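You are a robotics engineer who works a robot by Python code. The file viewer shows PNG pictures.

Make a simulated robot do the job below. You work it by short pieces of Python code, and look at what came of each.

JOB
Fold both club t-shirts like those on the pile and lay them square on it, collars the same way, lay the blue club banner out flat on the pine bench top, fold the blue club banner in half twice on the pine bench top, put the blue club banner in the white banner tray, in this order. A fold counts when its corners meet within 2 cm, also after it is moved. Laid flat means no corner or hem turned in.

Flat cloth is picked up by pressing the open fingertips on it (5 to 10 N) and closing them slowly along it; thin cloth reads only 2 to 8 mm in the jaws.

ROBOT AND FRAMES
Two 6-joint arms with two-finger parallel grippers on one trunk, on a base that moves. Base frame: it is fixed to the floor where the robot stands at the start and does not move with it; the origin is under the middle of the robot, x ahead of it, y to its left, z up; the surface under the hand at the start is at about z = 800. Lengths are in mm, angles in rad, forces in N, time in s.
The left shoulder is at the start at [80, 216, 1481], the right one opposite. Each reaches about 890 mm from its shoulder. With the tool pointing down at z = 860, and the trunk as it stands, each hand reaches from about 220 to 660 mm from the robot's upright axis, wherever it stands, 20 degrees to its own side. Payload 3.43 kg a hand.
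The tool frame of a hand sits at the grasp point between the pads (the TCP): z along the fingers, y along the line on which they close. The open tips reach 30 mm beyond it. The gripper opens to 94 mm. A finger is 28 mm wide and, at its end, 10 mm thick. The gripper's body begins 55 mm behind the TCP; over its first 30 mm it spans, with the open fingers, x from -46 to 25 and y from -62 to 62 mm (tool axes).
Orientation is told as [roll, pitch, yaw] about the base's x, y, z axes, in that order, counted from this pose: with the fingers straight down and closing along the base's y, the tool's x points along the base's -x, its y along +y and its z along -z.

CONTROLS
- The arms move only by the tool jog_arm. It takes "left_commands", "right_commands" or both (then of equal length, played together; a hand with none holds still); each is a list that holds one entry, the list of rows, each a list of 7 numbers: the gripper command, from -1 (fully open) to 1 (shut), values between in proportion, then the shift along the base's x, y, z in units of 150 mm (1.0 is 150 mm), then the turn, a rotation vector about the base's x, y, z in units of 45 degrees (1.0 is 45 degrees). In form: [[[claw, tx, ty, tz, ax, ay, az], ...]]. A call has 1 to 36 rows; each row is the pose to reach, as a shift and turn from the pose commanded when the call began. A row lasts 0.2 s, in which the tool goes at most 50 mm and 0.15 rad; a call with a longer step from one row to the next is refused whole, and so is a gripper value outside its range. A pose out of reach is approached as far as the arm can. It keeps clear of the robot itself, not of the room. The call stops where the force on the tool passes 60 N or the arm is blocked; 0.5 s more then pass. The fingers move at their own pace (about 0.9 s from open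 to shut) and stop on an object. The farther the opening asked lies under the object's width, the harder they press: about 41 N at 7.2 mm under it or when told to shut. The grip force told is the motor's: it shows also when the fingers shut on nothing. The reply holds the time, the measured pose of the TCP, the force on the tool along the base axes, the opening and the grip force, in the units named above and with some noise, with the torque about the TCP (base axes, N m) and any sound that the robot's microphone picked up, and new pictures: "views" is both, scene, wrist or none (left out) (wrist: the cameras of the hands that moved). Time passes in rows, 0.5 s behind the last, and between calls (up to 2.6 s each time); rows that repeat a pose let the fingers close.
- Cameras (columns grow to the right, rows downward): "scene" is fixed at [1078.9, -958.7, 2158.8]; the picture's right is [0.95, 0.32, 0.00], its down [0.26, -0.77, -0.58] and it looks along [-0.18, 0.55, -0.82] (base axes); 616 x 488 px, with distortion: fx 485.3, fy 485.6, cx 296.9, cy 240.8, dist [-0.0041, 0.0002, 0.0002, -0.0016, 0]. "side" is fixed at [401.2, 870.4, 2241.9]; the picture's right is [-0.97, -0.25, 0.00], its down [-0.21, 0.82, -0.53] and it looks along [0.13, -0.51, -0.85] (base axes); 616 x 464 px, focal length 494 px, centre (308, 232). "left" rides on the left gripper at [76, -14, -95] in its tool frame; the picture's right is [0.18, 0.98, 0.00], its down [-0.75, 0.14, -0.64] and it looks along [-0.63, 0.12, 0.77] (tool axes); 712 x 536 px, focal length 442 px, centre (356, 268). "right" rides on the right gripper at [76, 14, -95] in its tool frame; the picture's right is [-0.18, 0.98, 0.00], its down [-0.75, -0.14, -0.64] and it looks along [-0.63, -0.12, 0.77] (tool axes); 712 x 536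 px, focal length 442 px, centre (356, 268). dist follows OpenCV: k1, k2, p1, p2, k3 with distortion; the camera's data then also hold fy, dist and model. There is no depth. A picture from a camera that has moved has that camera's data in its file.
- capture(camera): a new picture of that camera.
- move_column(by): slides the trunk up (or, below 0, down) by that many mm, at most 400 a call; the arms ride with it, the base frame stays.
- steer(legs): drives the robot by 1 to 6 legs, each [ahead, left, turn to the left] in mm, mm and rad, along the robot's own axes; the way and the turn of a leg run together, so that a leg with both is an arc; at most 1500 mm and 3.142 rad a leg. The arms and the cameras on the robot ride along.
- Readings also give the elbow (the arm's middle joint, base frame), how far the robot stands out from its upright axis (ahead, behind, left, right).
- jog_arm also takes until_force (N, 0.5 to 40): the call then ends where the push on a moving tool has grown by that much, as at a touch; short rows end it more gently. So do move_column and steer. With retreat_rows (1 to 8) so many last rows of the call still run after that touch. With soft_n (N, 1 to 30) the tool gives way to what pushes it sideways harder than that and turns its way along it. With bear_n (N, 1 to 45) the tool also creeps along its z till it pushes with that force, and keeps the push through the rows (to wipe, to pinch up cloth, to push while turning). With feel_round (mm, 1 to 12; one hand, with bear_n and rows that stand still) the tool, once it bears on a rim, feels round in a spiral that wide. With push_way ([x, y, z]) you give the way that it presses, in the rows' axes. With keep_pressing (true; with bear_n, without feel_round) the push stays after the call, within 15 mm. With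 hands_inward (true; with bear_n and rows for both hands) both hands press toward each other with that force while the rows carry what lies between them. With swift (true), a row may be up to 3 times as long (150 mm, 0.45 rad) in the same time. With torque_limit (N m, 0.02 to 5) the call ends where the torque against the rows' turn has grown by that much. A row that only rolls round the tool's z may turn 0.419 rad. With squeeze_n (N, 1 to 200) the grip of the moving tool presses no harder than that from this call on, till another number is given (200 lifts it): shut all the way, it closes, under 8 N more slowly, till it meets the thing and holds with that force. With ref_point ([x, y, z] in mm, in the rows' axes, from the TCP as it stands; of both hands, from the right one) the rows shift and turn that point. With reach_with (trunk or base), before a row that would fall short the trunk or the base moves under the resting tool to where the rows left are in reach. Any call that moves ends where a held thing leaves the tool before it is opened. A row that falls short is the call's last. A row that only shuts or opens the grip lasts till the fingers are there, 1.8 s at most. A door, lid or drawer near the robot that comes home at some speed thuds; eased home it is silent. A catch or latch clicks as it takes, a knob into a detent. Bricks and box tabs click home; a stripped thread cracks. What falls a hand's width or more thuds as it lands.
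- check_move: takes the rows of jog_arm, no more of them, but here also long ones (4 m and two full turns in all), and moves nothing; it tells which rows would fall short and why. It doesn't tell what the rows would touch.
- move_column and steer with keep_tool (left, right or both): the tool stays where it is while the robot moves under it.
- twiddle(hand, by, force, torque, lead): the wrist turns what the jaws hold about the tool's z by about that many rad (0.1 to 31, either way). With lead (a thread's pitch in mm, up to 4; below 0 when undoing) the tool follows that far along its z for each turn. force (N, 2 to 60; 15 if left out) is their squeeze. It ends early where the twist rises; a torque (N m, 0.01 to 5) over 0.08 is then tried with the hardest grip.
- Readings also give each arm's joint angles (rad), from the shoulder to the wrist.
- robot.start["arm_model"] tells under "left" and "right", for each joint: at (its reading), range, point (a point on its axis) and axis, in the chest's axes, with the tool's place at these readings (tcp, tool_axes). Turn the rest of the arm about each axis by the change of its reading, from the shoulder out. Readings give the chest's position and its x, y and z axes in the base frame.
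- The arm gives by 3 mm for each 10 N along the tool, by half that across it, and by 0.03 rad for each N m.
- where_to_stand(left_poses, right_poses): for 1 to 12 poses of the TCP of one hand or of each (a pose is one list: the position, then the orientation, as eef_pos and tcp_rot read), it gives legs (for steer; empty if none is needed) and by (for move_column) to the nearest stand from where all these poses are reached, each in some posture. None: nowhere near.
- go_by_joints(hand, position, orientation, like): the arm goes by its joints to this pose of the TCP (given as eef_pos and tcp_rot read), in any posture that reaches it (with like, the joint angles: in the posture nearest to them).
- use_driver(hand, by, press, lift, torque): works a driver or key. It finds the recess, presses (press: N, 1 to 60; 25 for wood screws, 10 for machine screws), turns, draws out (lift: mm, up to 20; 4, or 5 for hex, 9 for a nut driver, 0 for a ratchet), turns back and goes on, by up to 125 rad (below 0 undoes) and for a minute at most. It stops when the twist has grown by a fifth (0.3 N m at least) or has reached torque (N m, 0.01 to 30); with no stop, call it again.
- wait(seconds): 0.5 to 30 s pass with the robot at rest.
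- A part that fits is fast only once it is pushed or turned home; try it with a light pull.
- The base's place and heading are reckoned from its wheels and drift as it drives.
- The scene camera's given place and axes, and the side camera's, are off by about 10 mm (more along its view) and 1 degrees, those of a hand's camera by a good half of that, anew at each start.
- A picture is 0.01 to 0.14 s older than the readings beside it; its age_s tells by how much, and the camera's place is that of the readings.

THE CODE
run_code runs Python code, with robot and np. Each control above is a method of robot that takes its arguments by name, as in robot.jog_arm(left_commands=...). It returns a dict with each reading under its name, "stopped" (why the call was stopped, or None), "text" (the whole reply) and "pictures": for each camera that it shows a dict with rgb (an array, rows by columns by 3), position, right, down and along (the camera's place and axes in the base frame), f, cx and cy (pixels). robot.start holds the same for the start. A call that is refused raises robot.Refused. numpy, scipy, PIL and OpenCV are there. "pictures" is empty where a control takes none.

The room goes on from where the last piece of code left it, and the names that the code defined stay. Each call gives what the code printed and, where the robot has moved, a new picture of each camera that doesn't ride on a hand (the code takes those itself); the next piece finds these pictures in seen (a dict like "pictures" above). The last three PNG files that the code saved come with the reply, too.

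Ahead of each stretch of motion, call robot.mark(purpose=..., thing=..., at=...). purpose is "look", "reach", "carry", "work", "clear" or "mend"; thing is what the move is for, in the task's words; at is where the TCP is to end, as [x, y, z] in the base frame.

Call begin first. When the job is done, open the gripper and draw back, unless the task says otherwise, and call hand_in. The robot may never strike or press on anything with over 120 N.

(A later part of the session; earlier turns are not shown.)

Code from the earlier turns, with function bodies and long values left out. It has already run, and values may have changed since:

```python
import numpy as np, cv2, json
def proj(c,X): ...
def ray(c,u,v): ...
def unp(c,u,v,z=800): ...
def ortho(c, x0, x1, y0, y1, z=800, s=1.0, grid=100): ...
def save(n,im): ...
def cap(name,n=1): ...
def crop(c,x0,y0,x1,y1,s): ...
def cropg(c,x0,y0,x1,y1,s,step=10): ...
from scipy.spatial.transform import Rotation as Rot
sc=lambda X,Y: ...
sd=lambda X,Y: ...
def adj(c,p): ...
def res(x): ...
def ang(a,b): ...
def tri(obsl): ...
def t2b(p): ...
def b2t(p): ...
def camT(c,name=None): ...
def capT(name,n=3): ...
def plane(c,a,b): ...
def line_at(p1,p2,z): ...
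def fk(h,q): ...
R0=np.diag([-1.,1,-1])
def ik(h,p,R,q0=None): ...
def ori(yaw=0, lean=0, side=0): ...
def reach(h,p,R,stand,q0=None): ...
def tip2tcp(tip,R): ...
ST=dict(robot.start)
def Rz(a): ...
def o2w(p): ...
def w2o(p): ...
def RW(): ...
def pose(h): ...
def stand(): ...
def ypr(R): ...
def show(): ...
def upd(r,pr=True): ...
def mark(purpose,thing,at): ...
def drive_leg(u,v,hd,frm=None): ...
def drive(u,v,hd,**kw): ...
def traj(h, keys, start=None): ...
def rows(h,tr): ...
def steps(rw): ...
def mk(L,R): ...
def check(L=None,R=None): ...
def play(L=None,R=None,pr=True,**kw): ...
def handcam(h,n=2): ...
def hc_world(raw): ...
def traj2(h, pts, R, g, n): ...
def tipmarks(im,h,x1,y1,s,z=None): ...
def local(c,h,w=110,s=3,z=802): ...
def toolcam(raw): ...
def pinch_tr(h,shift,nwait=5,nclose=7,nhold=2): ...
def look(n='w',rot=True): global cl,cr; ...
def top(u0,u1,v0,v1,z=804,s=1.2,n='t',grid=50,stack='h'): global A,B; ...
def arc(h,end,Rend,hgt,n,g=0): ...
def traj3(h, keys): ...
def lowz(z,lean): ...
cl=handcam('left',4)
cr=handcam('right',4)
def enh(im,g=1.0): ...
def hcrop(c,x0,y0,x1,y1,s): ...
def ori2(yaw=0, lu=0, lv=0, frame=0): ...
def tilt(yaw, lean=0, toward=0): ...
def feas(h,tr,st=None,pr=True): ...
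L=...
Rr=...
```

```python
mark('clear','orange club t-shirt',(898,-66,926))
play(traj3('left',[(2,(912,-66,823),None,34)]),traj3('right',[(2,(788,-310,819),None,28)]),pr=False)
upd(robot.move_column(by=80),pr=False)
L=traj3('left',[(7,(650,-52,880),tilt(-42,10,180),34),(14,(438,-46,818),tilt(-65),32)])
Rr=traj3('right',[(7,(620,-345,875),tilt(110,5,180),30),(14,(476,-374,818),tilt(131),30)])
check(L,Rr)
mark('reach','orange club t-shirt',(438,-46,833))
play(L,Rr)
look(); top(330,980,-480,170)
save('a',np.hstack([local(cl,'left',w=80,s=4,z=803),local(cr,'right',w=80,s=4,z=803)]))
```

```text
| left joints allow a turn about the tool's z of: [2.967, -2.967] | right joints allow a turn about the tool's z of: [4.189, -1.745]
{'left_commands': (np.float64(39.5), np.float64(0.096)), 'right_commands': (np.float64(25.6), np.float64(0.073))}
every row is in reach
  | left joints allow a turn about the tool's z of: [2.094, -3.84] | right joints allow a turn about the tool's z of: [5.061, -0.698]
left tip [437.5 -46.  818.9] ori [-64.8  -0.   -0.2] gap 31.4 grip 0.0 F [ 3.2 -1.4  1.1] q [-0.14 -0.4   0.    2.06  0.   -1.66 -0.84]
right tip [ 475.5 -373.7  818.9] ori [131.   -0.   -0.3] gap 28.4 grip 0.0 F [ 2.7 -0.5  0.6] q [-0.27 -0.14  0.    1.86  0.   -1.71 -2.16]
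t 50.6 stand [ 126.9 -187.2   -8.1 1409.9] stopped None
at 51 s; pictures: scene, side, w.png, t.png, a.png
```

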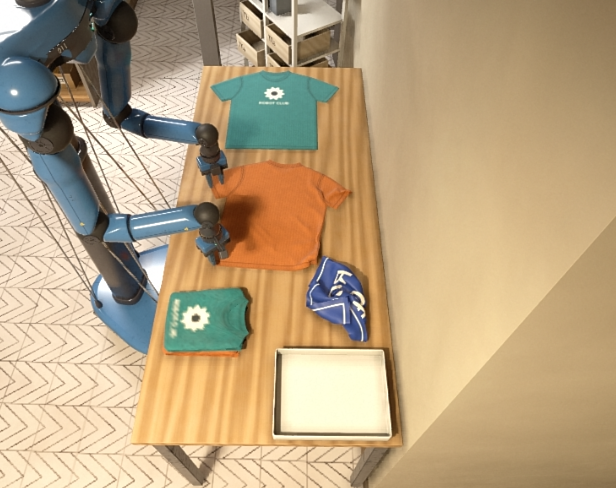

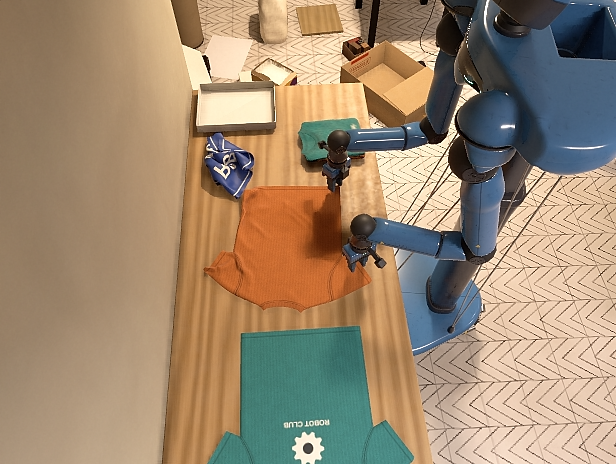

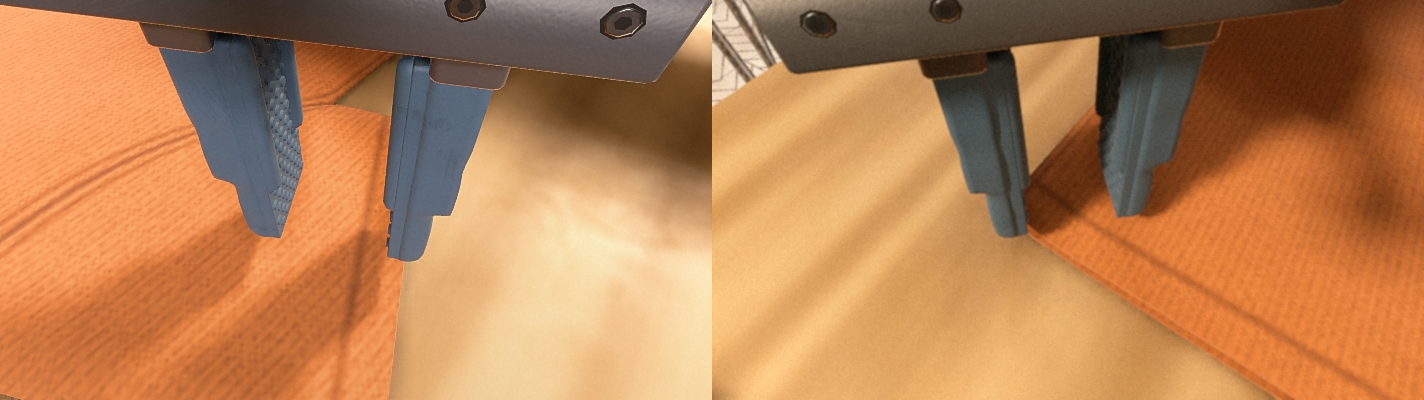

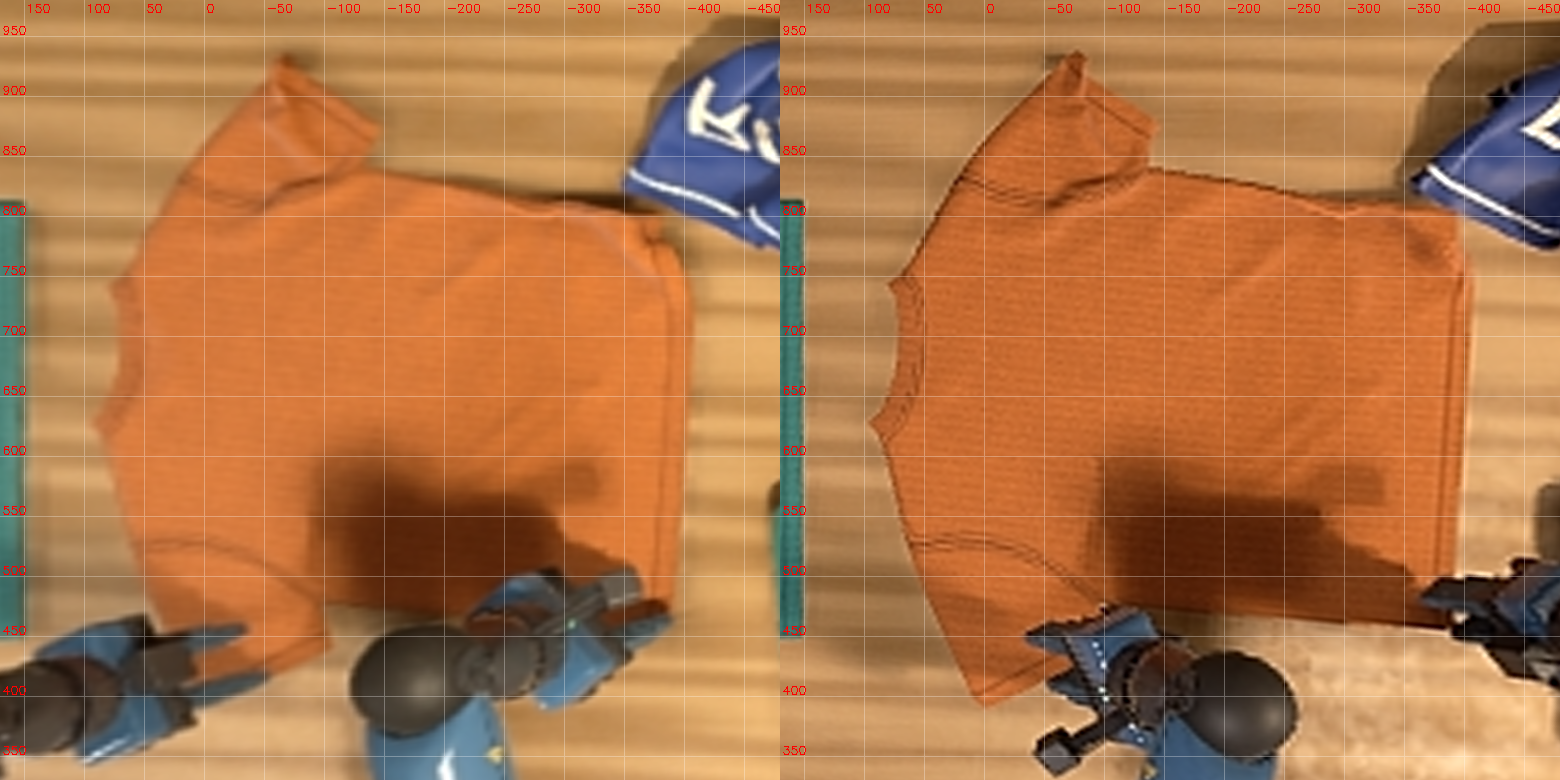

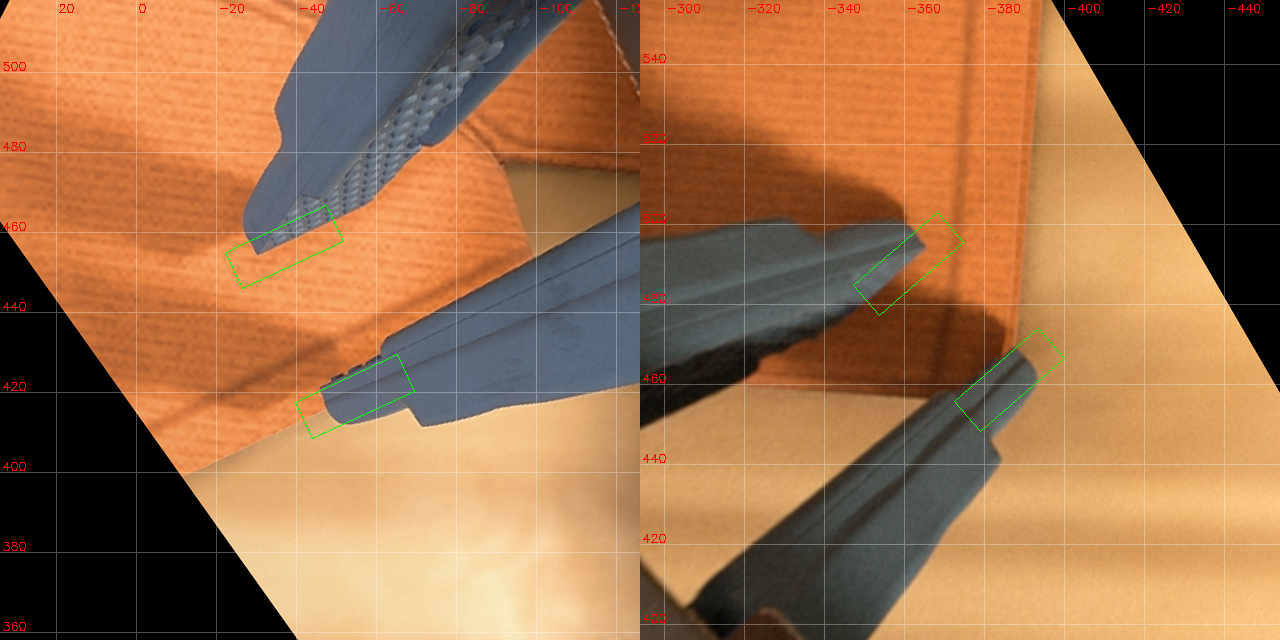

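```python
play(traj3('left',[(2,(440,-45,807),None,None)]),traj3('right',[(2,(475.5,-369.5,807),None,None)]),pr=False)
play(pinch_tr('left',(-6,-2,0),nwait=4,nclose=5),pinch_tr('right',(-6,-4,0),nwait=4,nclose=5),bear_n=7)
look('w')
if min(ST['left_finger_gap'],ST['right_finger_gap'])>2:
    mark('work','orange club t-shirt',(372,-45,842))
    play(traj3('left',[(1,pose('left')[0]+[-4,0,6],None,0),(5,(372,-48,813),tilt(-59),0)]),traj3('right',[(1,pose('right')[0]+[-2,0,6],None,0),(5,(441,-376,813),tilt(135),0)]))
    look('w2'); top(300,950,-480,170)
```

```text
| left joints allow a turn about the tool's z of: [2.094, -3.84] | right joints allow a turn about the tool's z of: [5.061, -0.873]
  | left_mean force: [3.08, 0.19, 6.88] | right_mean force: [3.18, 1.77, 6.63] | left joints allow a turn about the tool's z of: [2.094, -3.84] | right joints allow a turn about the tool's z of: [5.061, -0.698]
left tip [436.2 -46.8 802.7] ori [-65.2   0.2  -0.1] gap 4.0 grip 12.0 F [ 3.2 -1.1  6.6] q [-0.15 -0.4   0.    2.01  0.   -1.61 -0.85]
right tip [ 471.6 -373.1  802.6] ori [ 1.309e+02 -1.000e-01 -4.000e-01] gap 2.6 grip 6.1 F [3.7 0.9 7.1] q [-0.27 -0.16  0.    1.82  0.   -1.65 -2.15]
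t 53.7 stand [ 126.9 -187.2   -8.1 1409.9] stopped None
  | left joints allow a turn about the tool's z of: [2.269, -3.491] | right joints allow a turn about the tool's z of: [5.236, -0.698]
left tip [370.6 -47.9 810.5] ori [-59.1   0.2   0.1] gap 4.0 grip 11.8 F [ 2.3 -0.6  0.1] q [-0.28 -0.58  0.    2.14  0.   -1.55 -0.6 ]
right tip [ 439.1 -377.   809.7] ori [1.35e+02 4.00e-01 1.00e-01] gap 2.6 grip 6.5 F [-0.1  0.9  0. ] q [-0.28 -0.24  0.    1.91  0.   -1.68 -2.22]
t 55.3 stand [ 126.9 -187.2   -8.1 1409.9] stopped None
at 55 s; pictures: scene, side, w.png, w2.png, t.png
```

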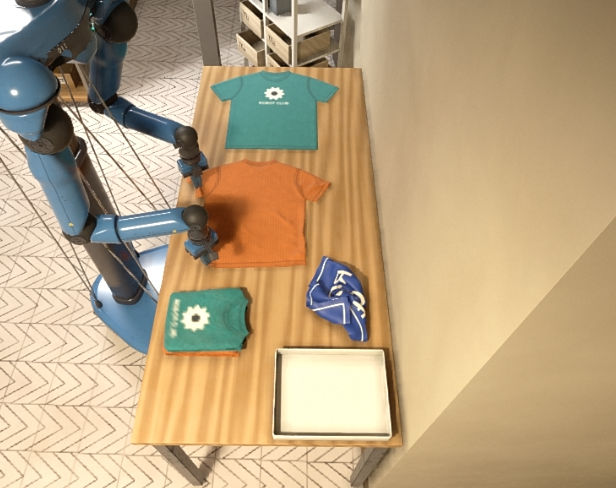

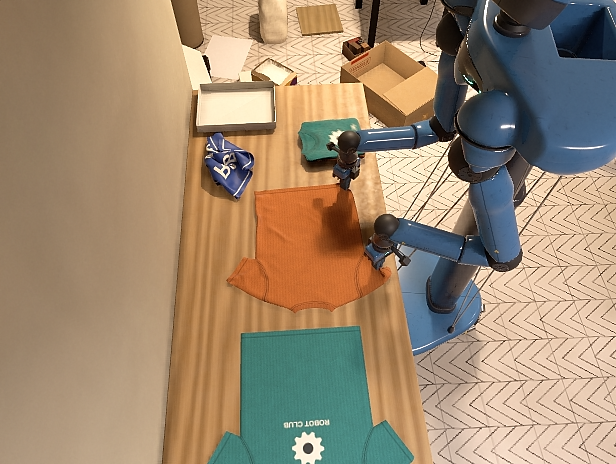

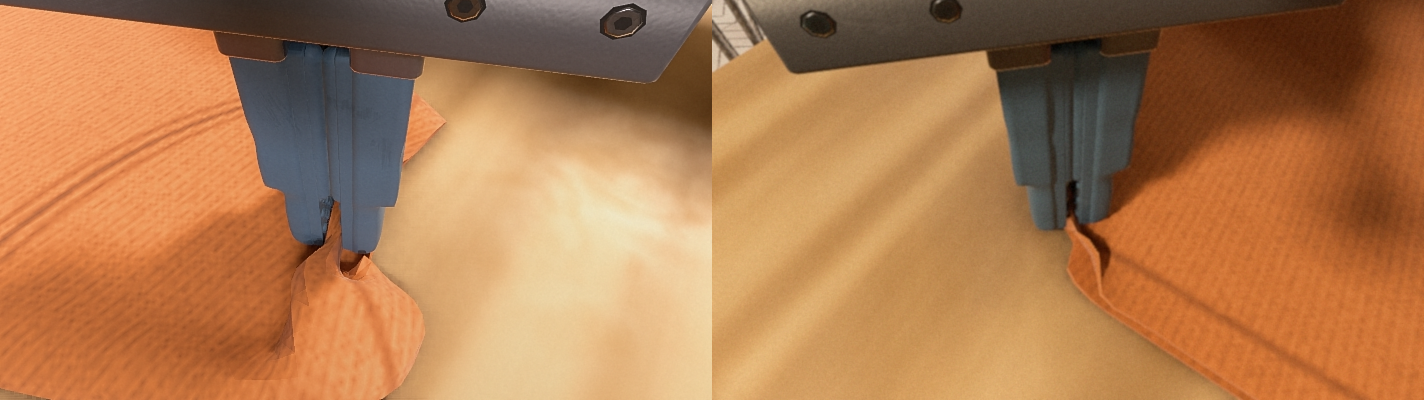

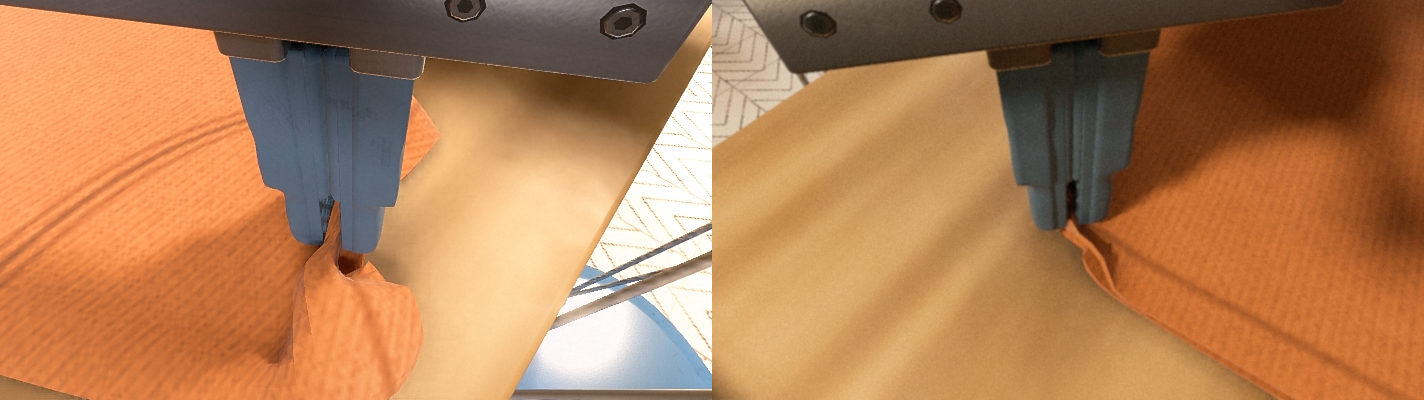

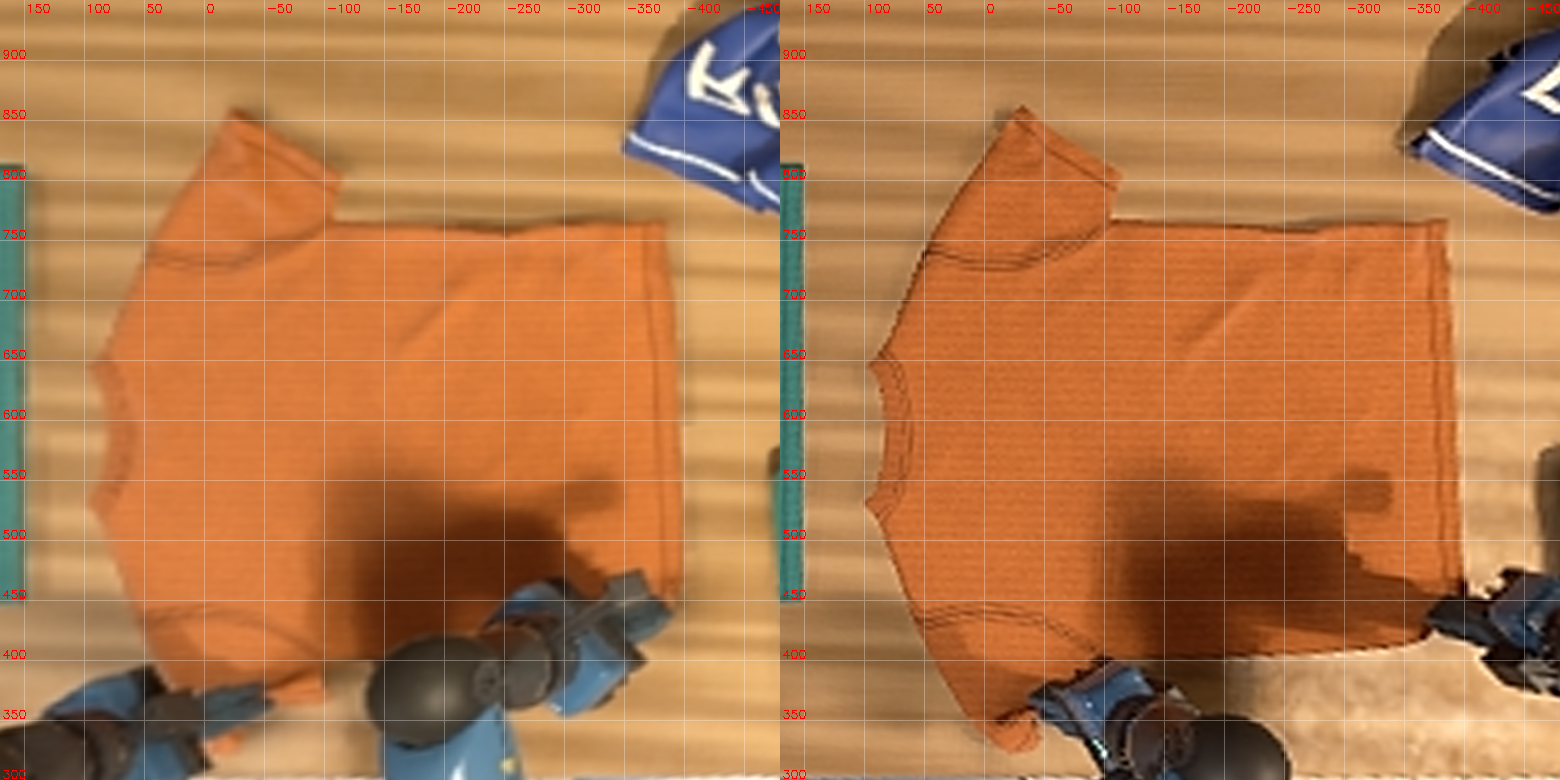

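```python
L=traj3('left',[(4,(415,-47,862),tilt(-72,3,-20),0),(8,(482,-46,892),tilt(-89,9,-25),0),(12,(540,-45,855),tilt(-107,18,-31),0),(16,(582,-44,815),tilt(-121,25,-31),0)])
Rr=traj3('right',[(4,(455,-377,834),tilt(113,3,-20),0),(8,(480,-377,846),tilt(90,9,-30),0),(12,(499,-376,832),tilt(68,18,-40),0),(16,(514,-375,816),tilt(48,25,-45),0)])
check(L,Rr)
mark('work','orange club t-shirt',(593,-50,842))
play(L,Rr)
look(); top(300,900,-480,170)
```

```text
{'left_commands': (np.float64(20.5), np.float64(0.087)), 'right_commands': (np.float64(8.2), np.float64(0.104))}
left hand would fall short: row 7, 8, 9, 10, 11, 12, 13, 14, 15 (row 7: joint 5 at its end (1 is at the shoulder); short by 11.0 mm and 0.035 rad; another posture of the arm reaches the last pose; with reach_with the robot looks for a place from which the rows are in reach)
  | left hand out of reach, approached as far as the arm can: row 7 (row 7: joint 5 at its end (1 is at the shoulder); short by 11.0 mm and 0.035 rad) | left joints allow a turn about the tool's z of: [1.745, -4.014] | right joints allow a turn about the tool's z of: [4.538, -1.396]
left tip [456.1 -46.5 883.4] ori [-82.3  -3.5  -5.6] gap 4.0 grip 12.0 F [ 0.8 -2.8 -0.3] q [-0.14 -0.26  0.    2.15 -0.02 -2.01 -1.16]
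right tip [ 474.  -376.8  845.3] ori [95.7  3.8  6.6] gap 2.6 grip 5.9 F [ 1.1  2.2 -0.4] q [-0.22 -0.07  0.    1.86  0.07 -1.91 -1.59]
t 57.2 stand [ 126.9 -187.2   -8.1 1409.9] stopped None
at 57 s; pictures: scene, side, w.png, t.png
```

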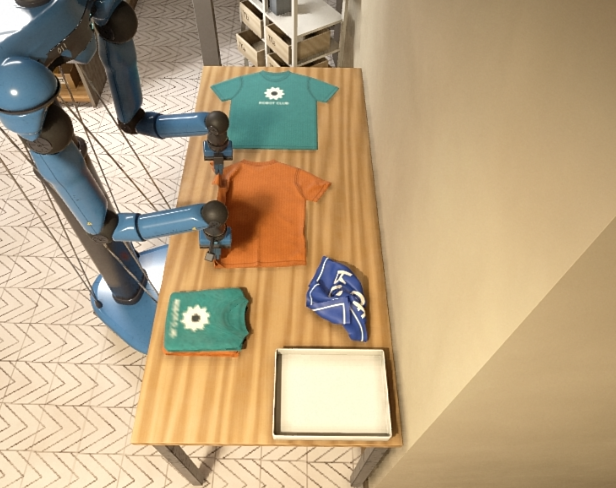

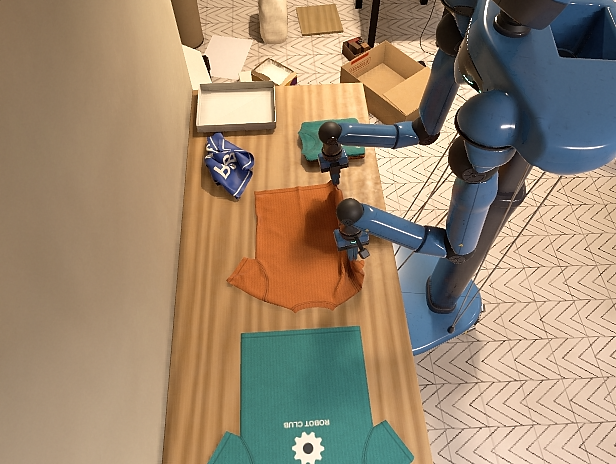

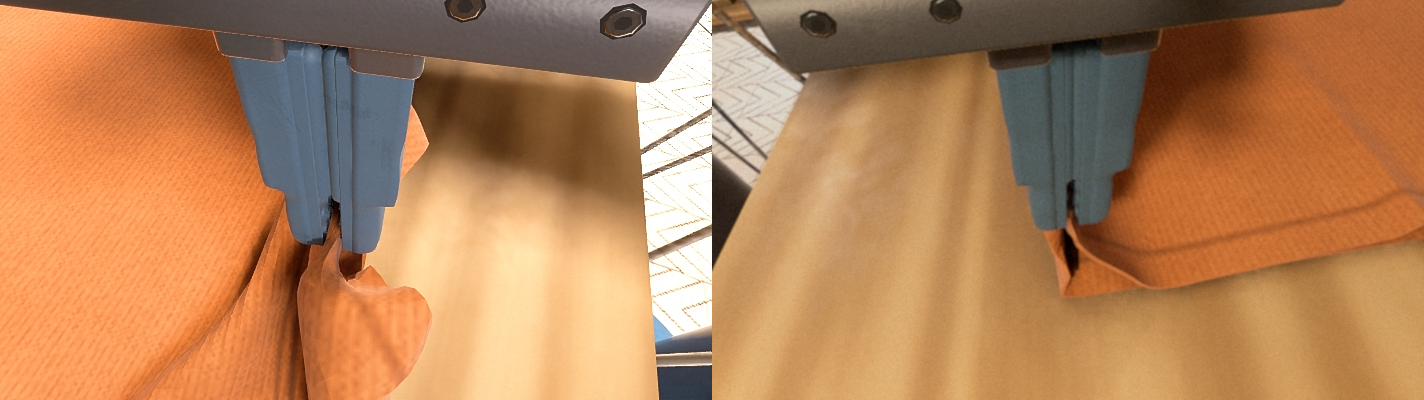

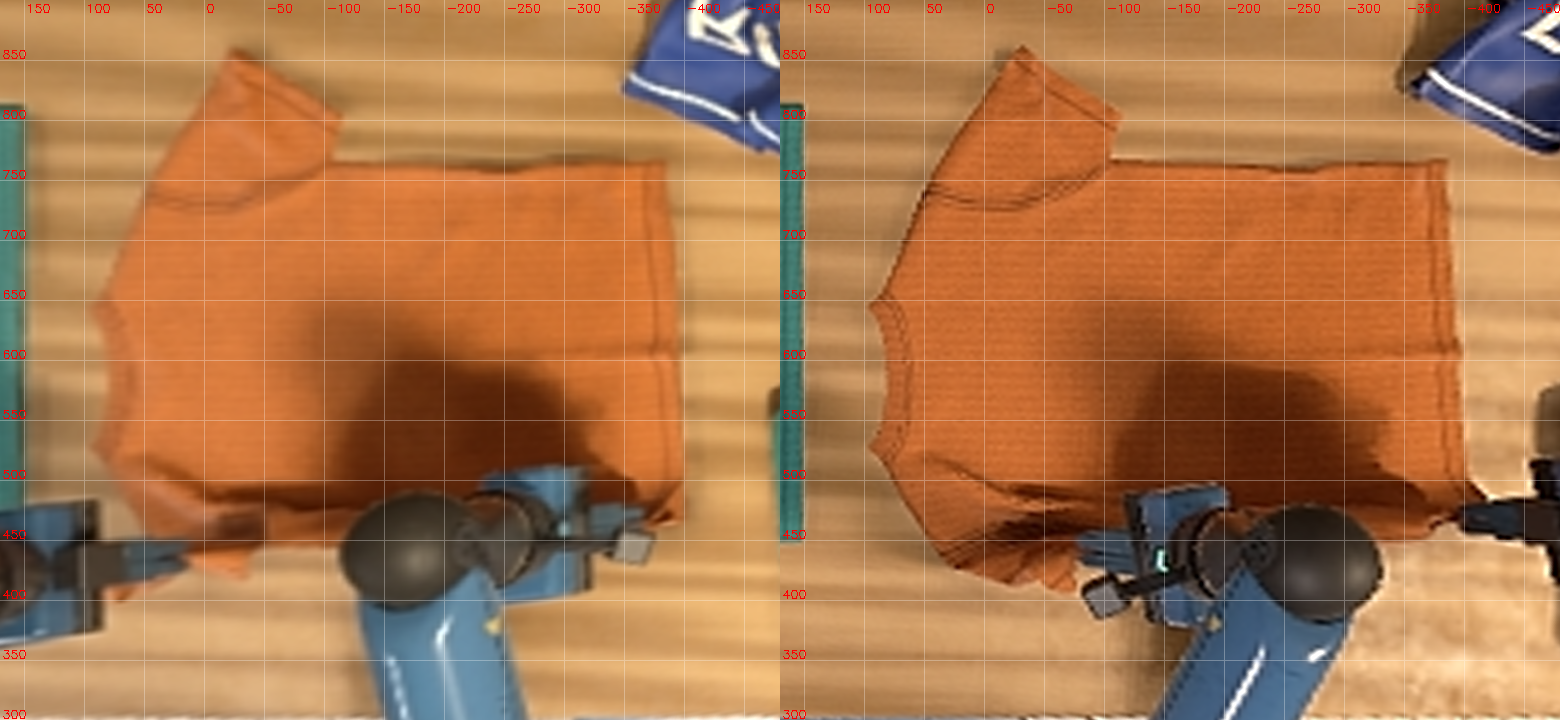

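```python
def go(L=None,R=None,**kw):
    k=mk(L,R); r=robot.check_move(**k)
    if 'every row is in reach' not in r['text']:
        print({a:steps(v[0]) for a,v in k.items()}); raise RuntimeError(r['text'])
    return play(L,R,**kw)
def upd(r,pr=True):
    ST.update(r)
    ex=[l for l in r['text'].split('\n') if not any(l.startswith(k) for k in robot.start.keys()) and 'joints allow' not in l]
    if ex and pr: print('  |',' | '.join(ex))
    return r
np.set_printoptions(suppress=True,linewidth=170)
L=traj3('left',[(2,(492,-48,884),tilt(-90,2,-25),0),(6,(545,-48,850),tilt(-107,11,-31),0),(10,(582,-47,815),tilt(-121,24,-31),0)])
Rr=traj3('right',[(2,(484,-377,844),tilt(86,9,-30),0),(6,(500,-376,831),tilt(66,18,-40),0),(10,(514,-375,816),tilt(48,25,-45),0)])
go(L,Rr)
look(); top(300,900,-480,170)
```

```text
left tip [581.9 -46.6 815.7] ori [-121.1   -0.1  -24. ] gap 4.0 grip 11.6 F [ 2.1 -2.3 -1. ] q [-0.11  0.25  0.    1.32 -0.13 -1.97 -1.89]
right tip [ 514.1 -375.2  816.3] ori [47.6  1.4 24.9] gap 2.6 grip 6.3 F [1.8 0.3 1. ] q [-0.06  0.16  0.    1.44  0.3  -1.92 -0.86]
t 59.8 stand [ 126.9 -187.2   -8.1 1409.9] stopped None
at 60 s; pictures: scene, side, w.png, t.png
```

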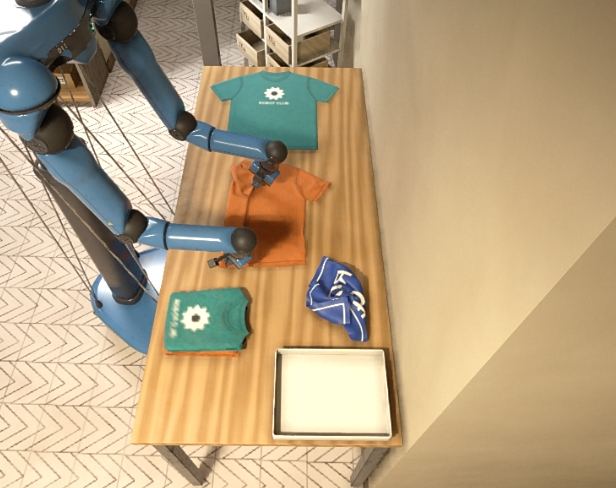

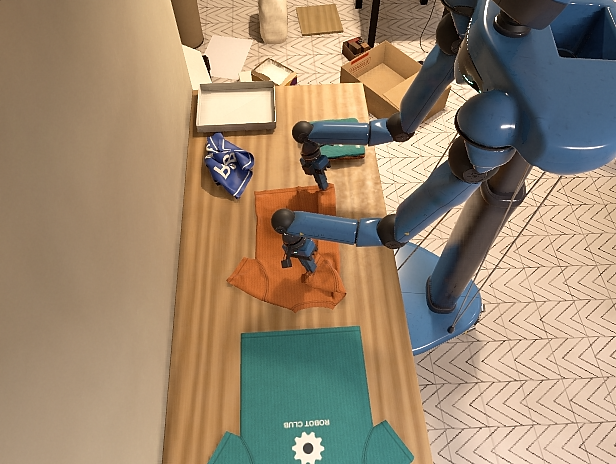

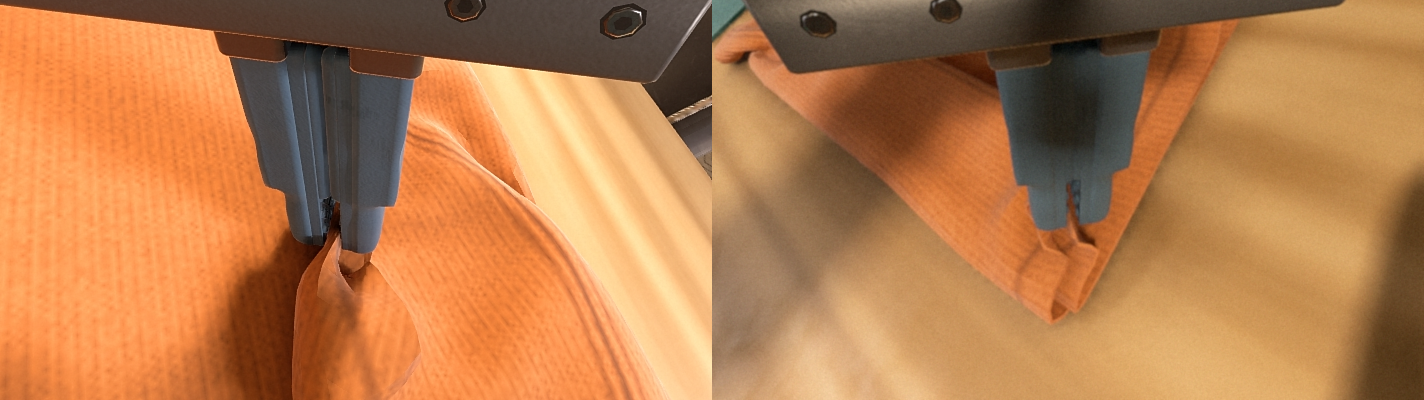

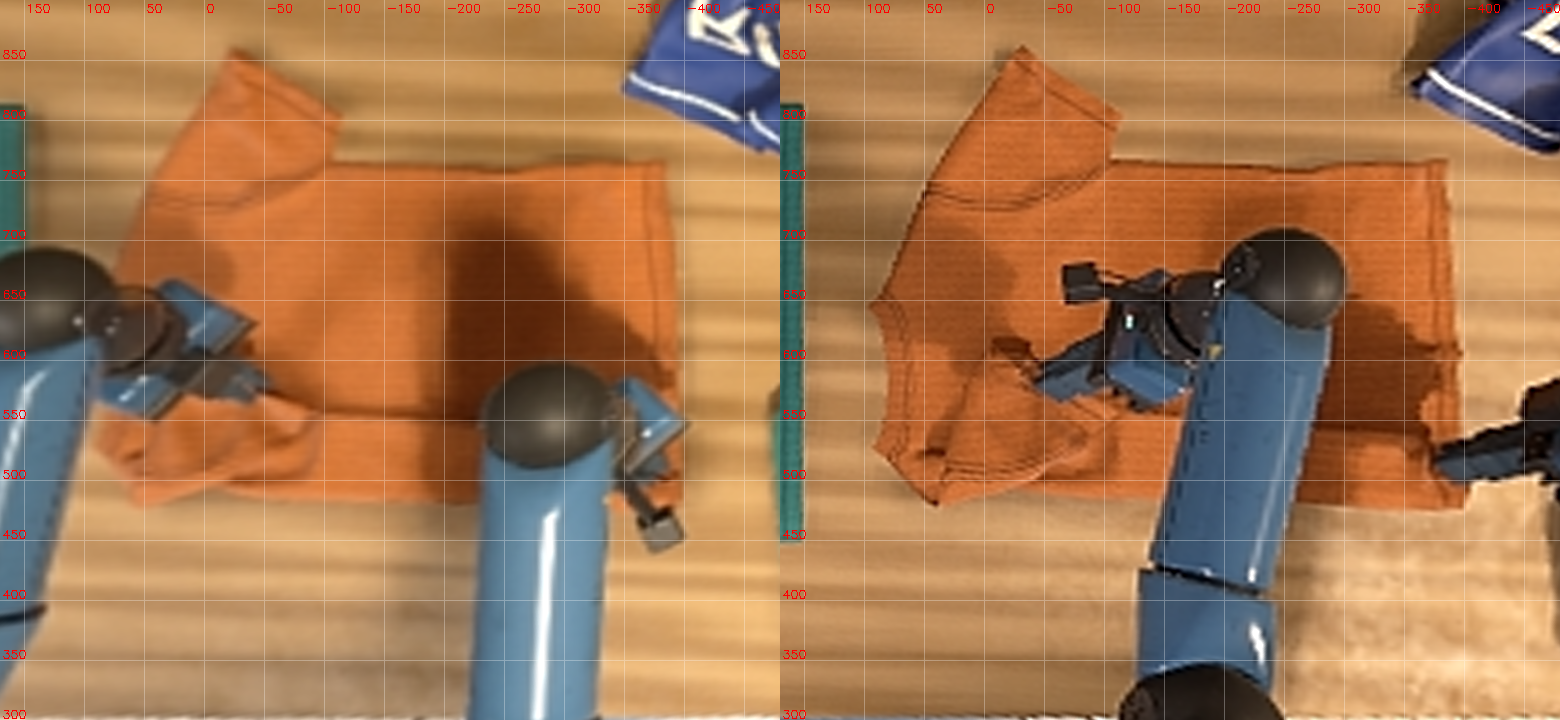

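```python
L=traj3('left',[(2,(600,-46,821),None,0),(4,(618,-45,815),None,0)])
Rr=traj3('right',[(2,(529,-375,819),None,0),(4,(543,-374,815),None,0)])
go(L,Rr)
look(); top(400,900,-480,170)
```

```text
left tip [617.8 -45.5 814.7] ori [-121.    -0.1  -24. ] gap 4.0 grip 11.2 F [-0.2 -1.6 -0.7] q [-0.09  0.36  0.    1.16 -0.13 -1.92 -1.9 ]
right tip [ 543.  -374.2  814.8] ori [47.7  1.4 24.9] gap 2.6 grip 5.8 F [ 2.2 -0.7  0.4] q [-0.07  0.24  0.    1.32  0.3  -1.89 -0.86]
t 61.3 stand [ 126.9 -187.2   -8.1 1409.9] stopped None
at 61 s; pictures: scene, side, w.png, t.png
```

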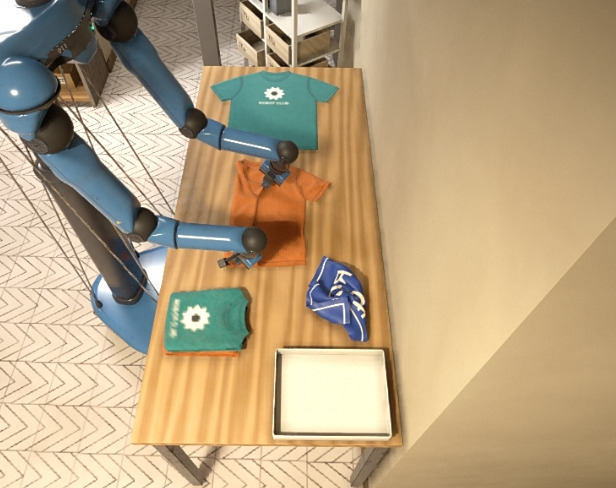

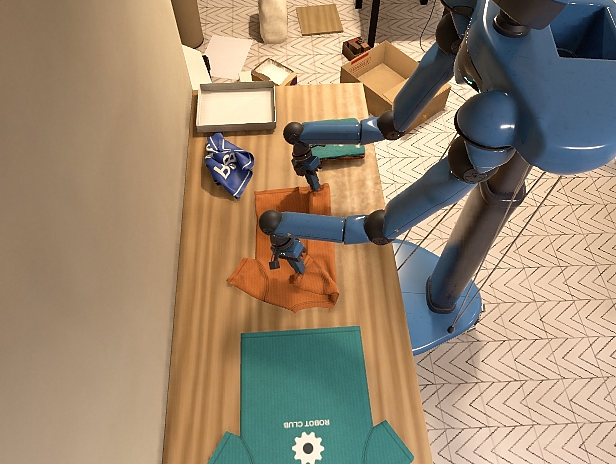

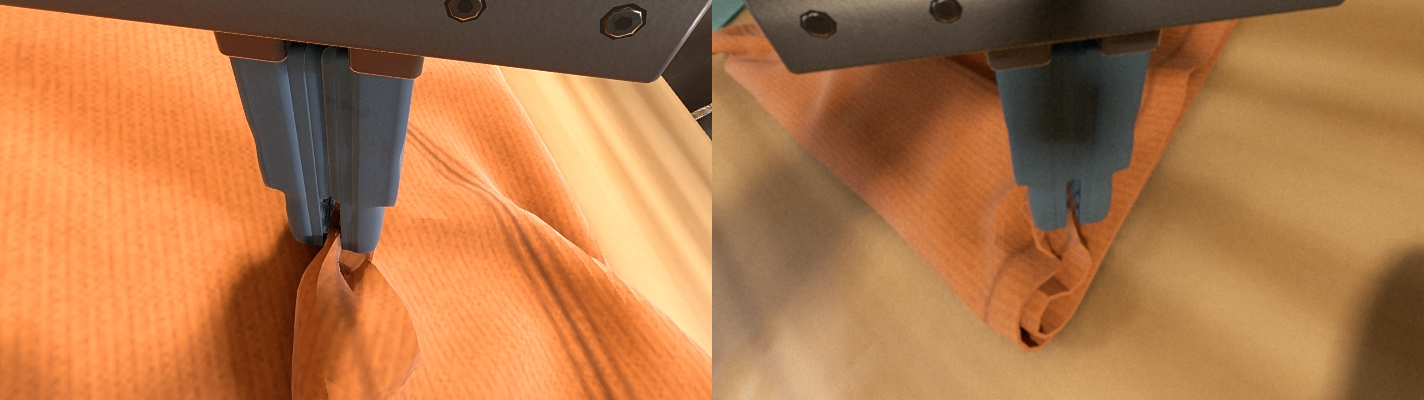

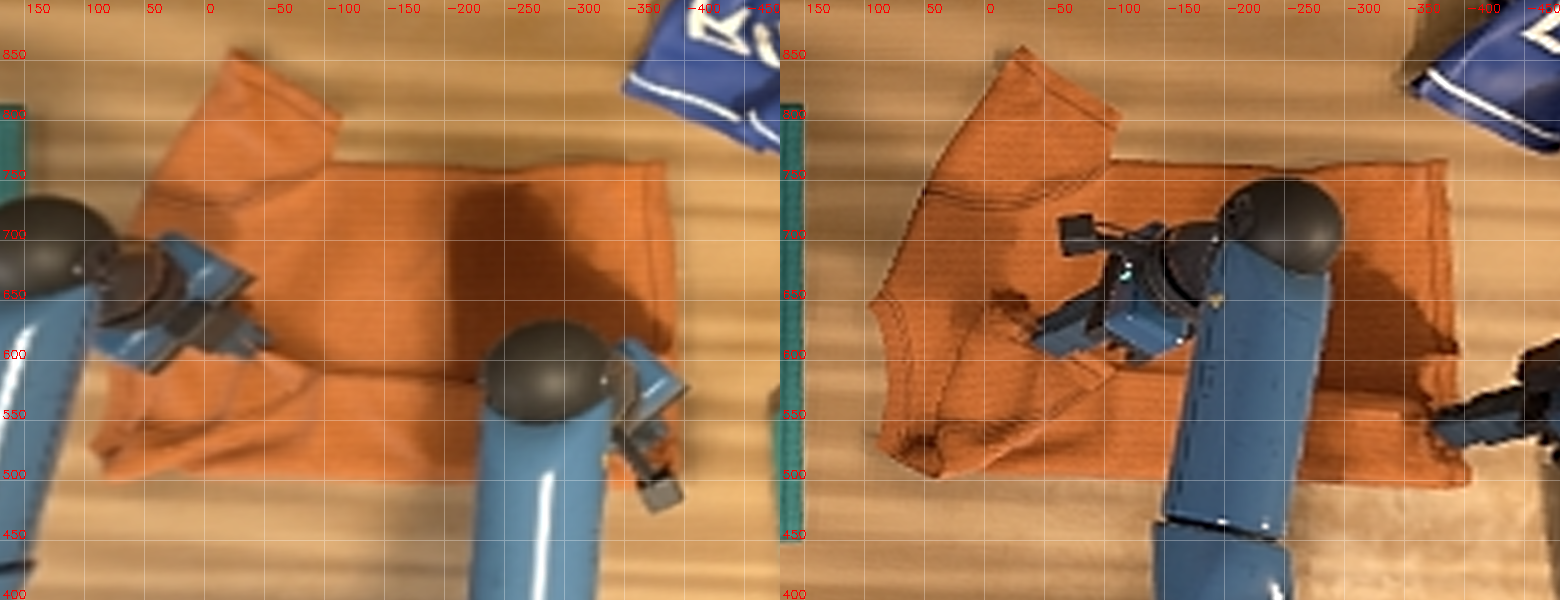

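```python
def dirv(a): return np.array([np.cos(np.radians(a)),np.sin(np.radians(a)),0])
def leave(h,a,yaw,lean,z=812,d=38,g=22,up=45):
    p,_=pose(h); e=dirv(a); q=lambda s,zz: np.r_[(p+e*s)[:2],zz]
    return traj3(h,[(1,q(1,p[2]),tilt(yaw,lean-4,a),g),(2,q(5,p[2]),tilt(yaw,lean-9,a),g),(5,q(d,z),tilt(yaw,4,a),g),(8,q(d+15,z+up),tilt(yaw,0,a),g+6)])
L=leave('left',-31,-121,24,z=813); Rr=leave('right',-45,48,25,z=812,d=32)
mark('clear','orange club t-shirt',L[-1][0]+[0,0,30])
go(L,Rr)
look(); top(400,900,-480,170)
```

```text
left tip [663.3 -72.7 857.4] ori [-121.    -0.     0.2] gap 29.0 grip 0.0 F [ 1.9 -0.4  2. ] q [-0.05  0.22  0.    1.55  0.   -1.77 -1.91]
right tip [ 576.1 -407.6  856.3] ori [47.9 -0.  -0.2] gap 27.7 grip 0.1 F [-0.7 -0.4 -0.2] q [-0.16  0.13  0.    1.67 -0.   -1.8  -0.82]
t 63.6 stand [ 126.9 -187.2   -8.1 1409.9] stopped None
at 64 s; pictures: scene, side, w.png, t.png
```

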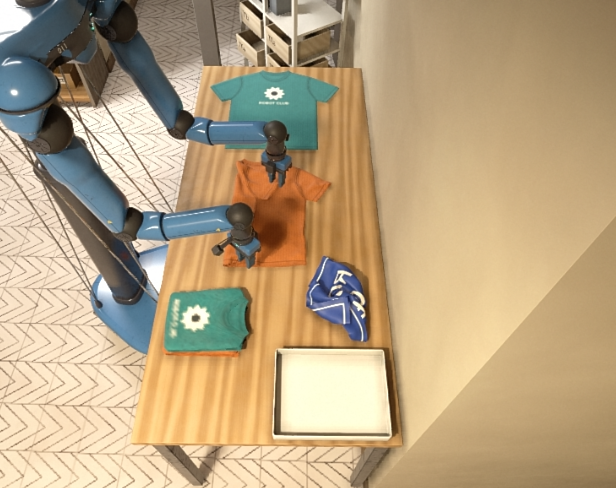

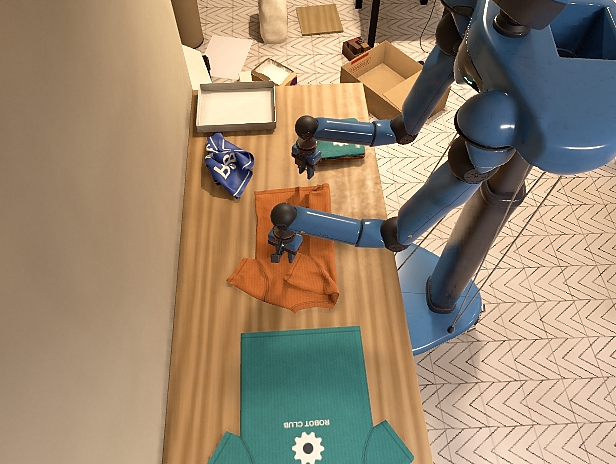

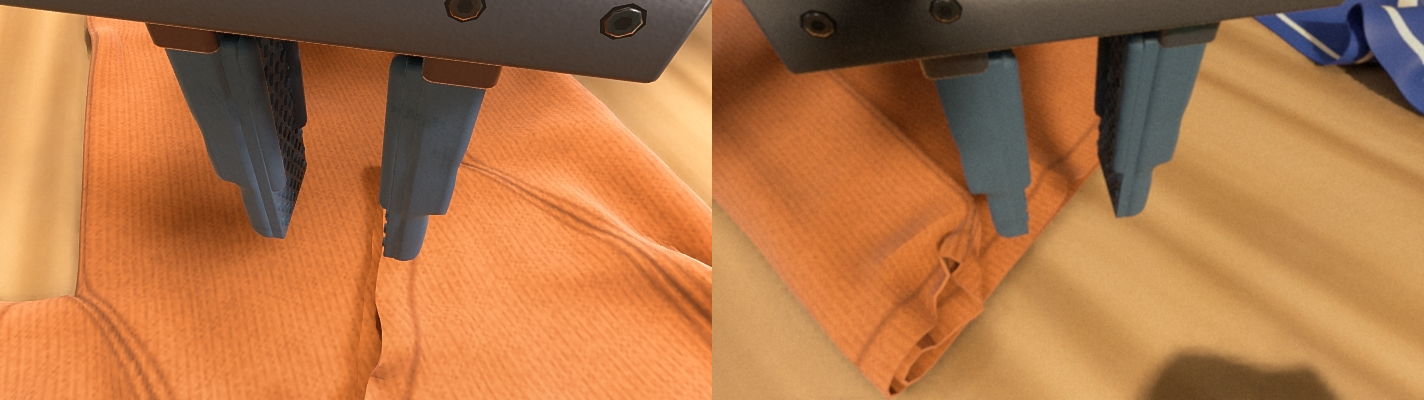

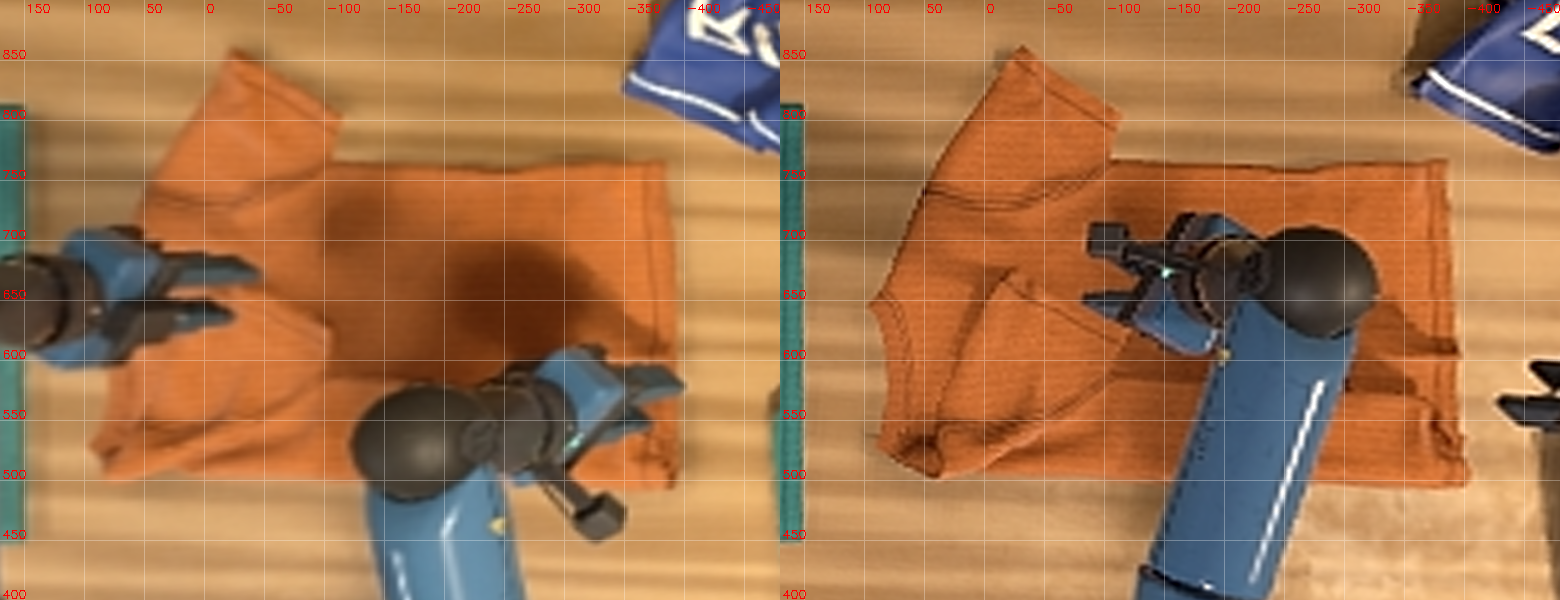

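```python
mark('reach','orange club t-shirt',(825,-42,833))
go(traj3('left',[(6,(825,-42,890),tilt(-125),32)]),traj3('right',[(6,(746.5,-366.5,890),tilt(45),30)]),pr=False)
upd(robot.move_column(by=-70)); show()
look()
save('a',np.hstack([local(cl,'left',w=80,s=4,z=803),local(cr,'right',w=80,s=4,z=803)]))
```

```text
left tip [824.8 -42.2 820.6] ori [-125.3    0.2    0.1] gap 32.0 grip 0.0 F [ 1.4 -1.5  0.6] q [ 0.05  0.76  0.    0.78  0.   -1.54 -2.09]
right tip [ 746.6 -365.9  821. ] ori [45.1 -0.   0.2] gap 30.7 grip 0.0 F [0.3 1.3 0.4] q [-0.22  0.68  0.    0.92  0.   -1.61 -0.71]
t 67.1 stand [ 126.9 -187.2   -8.1 1340.5] stopped None
at 67 s; pictures: scene, side, w.png, a.png
```

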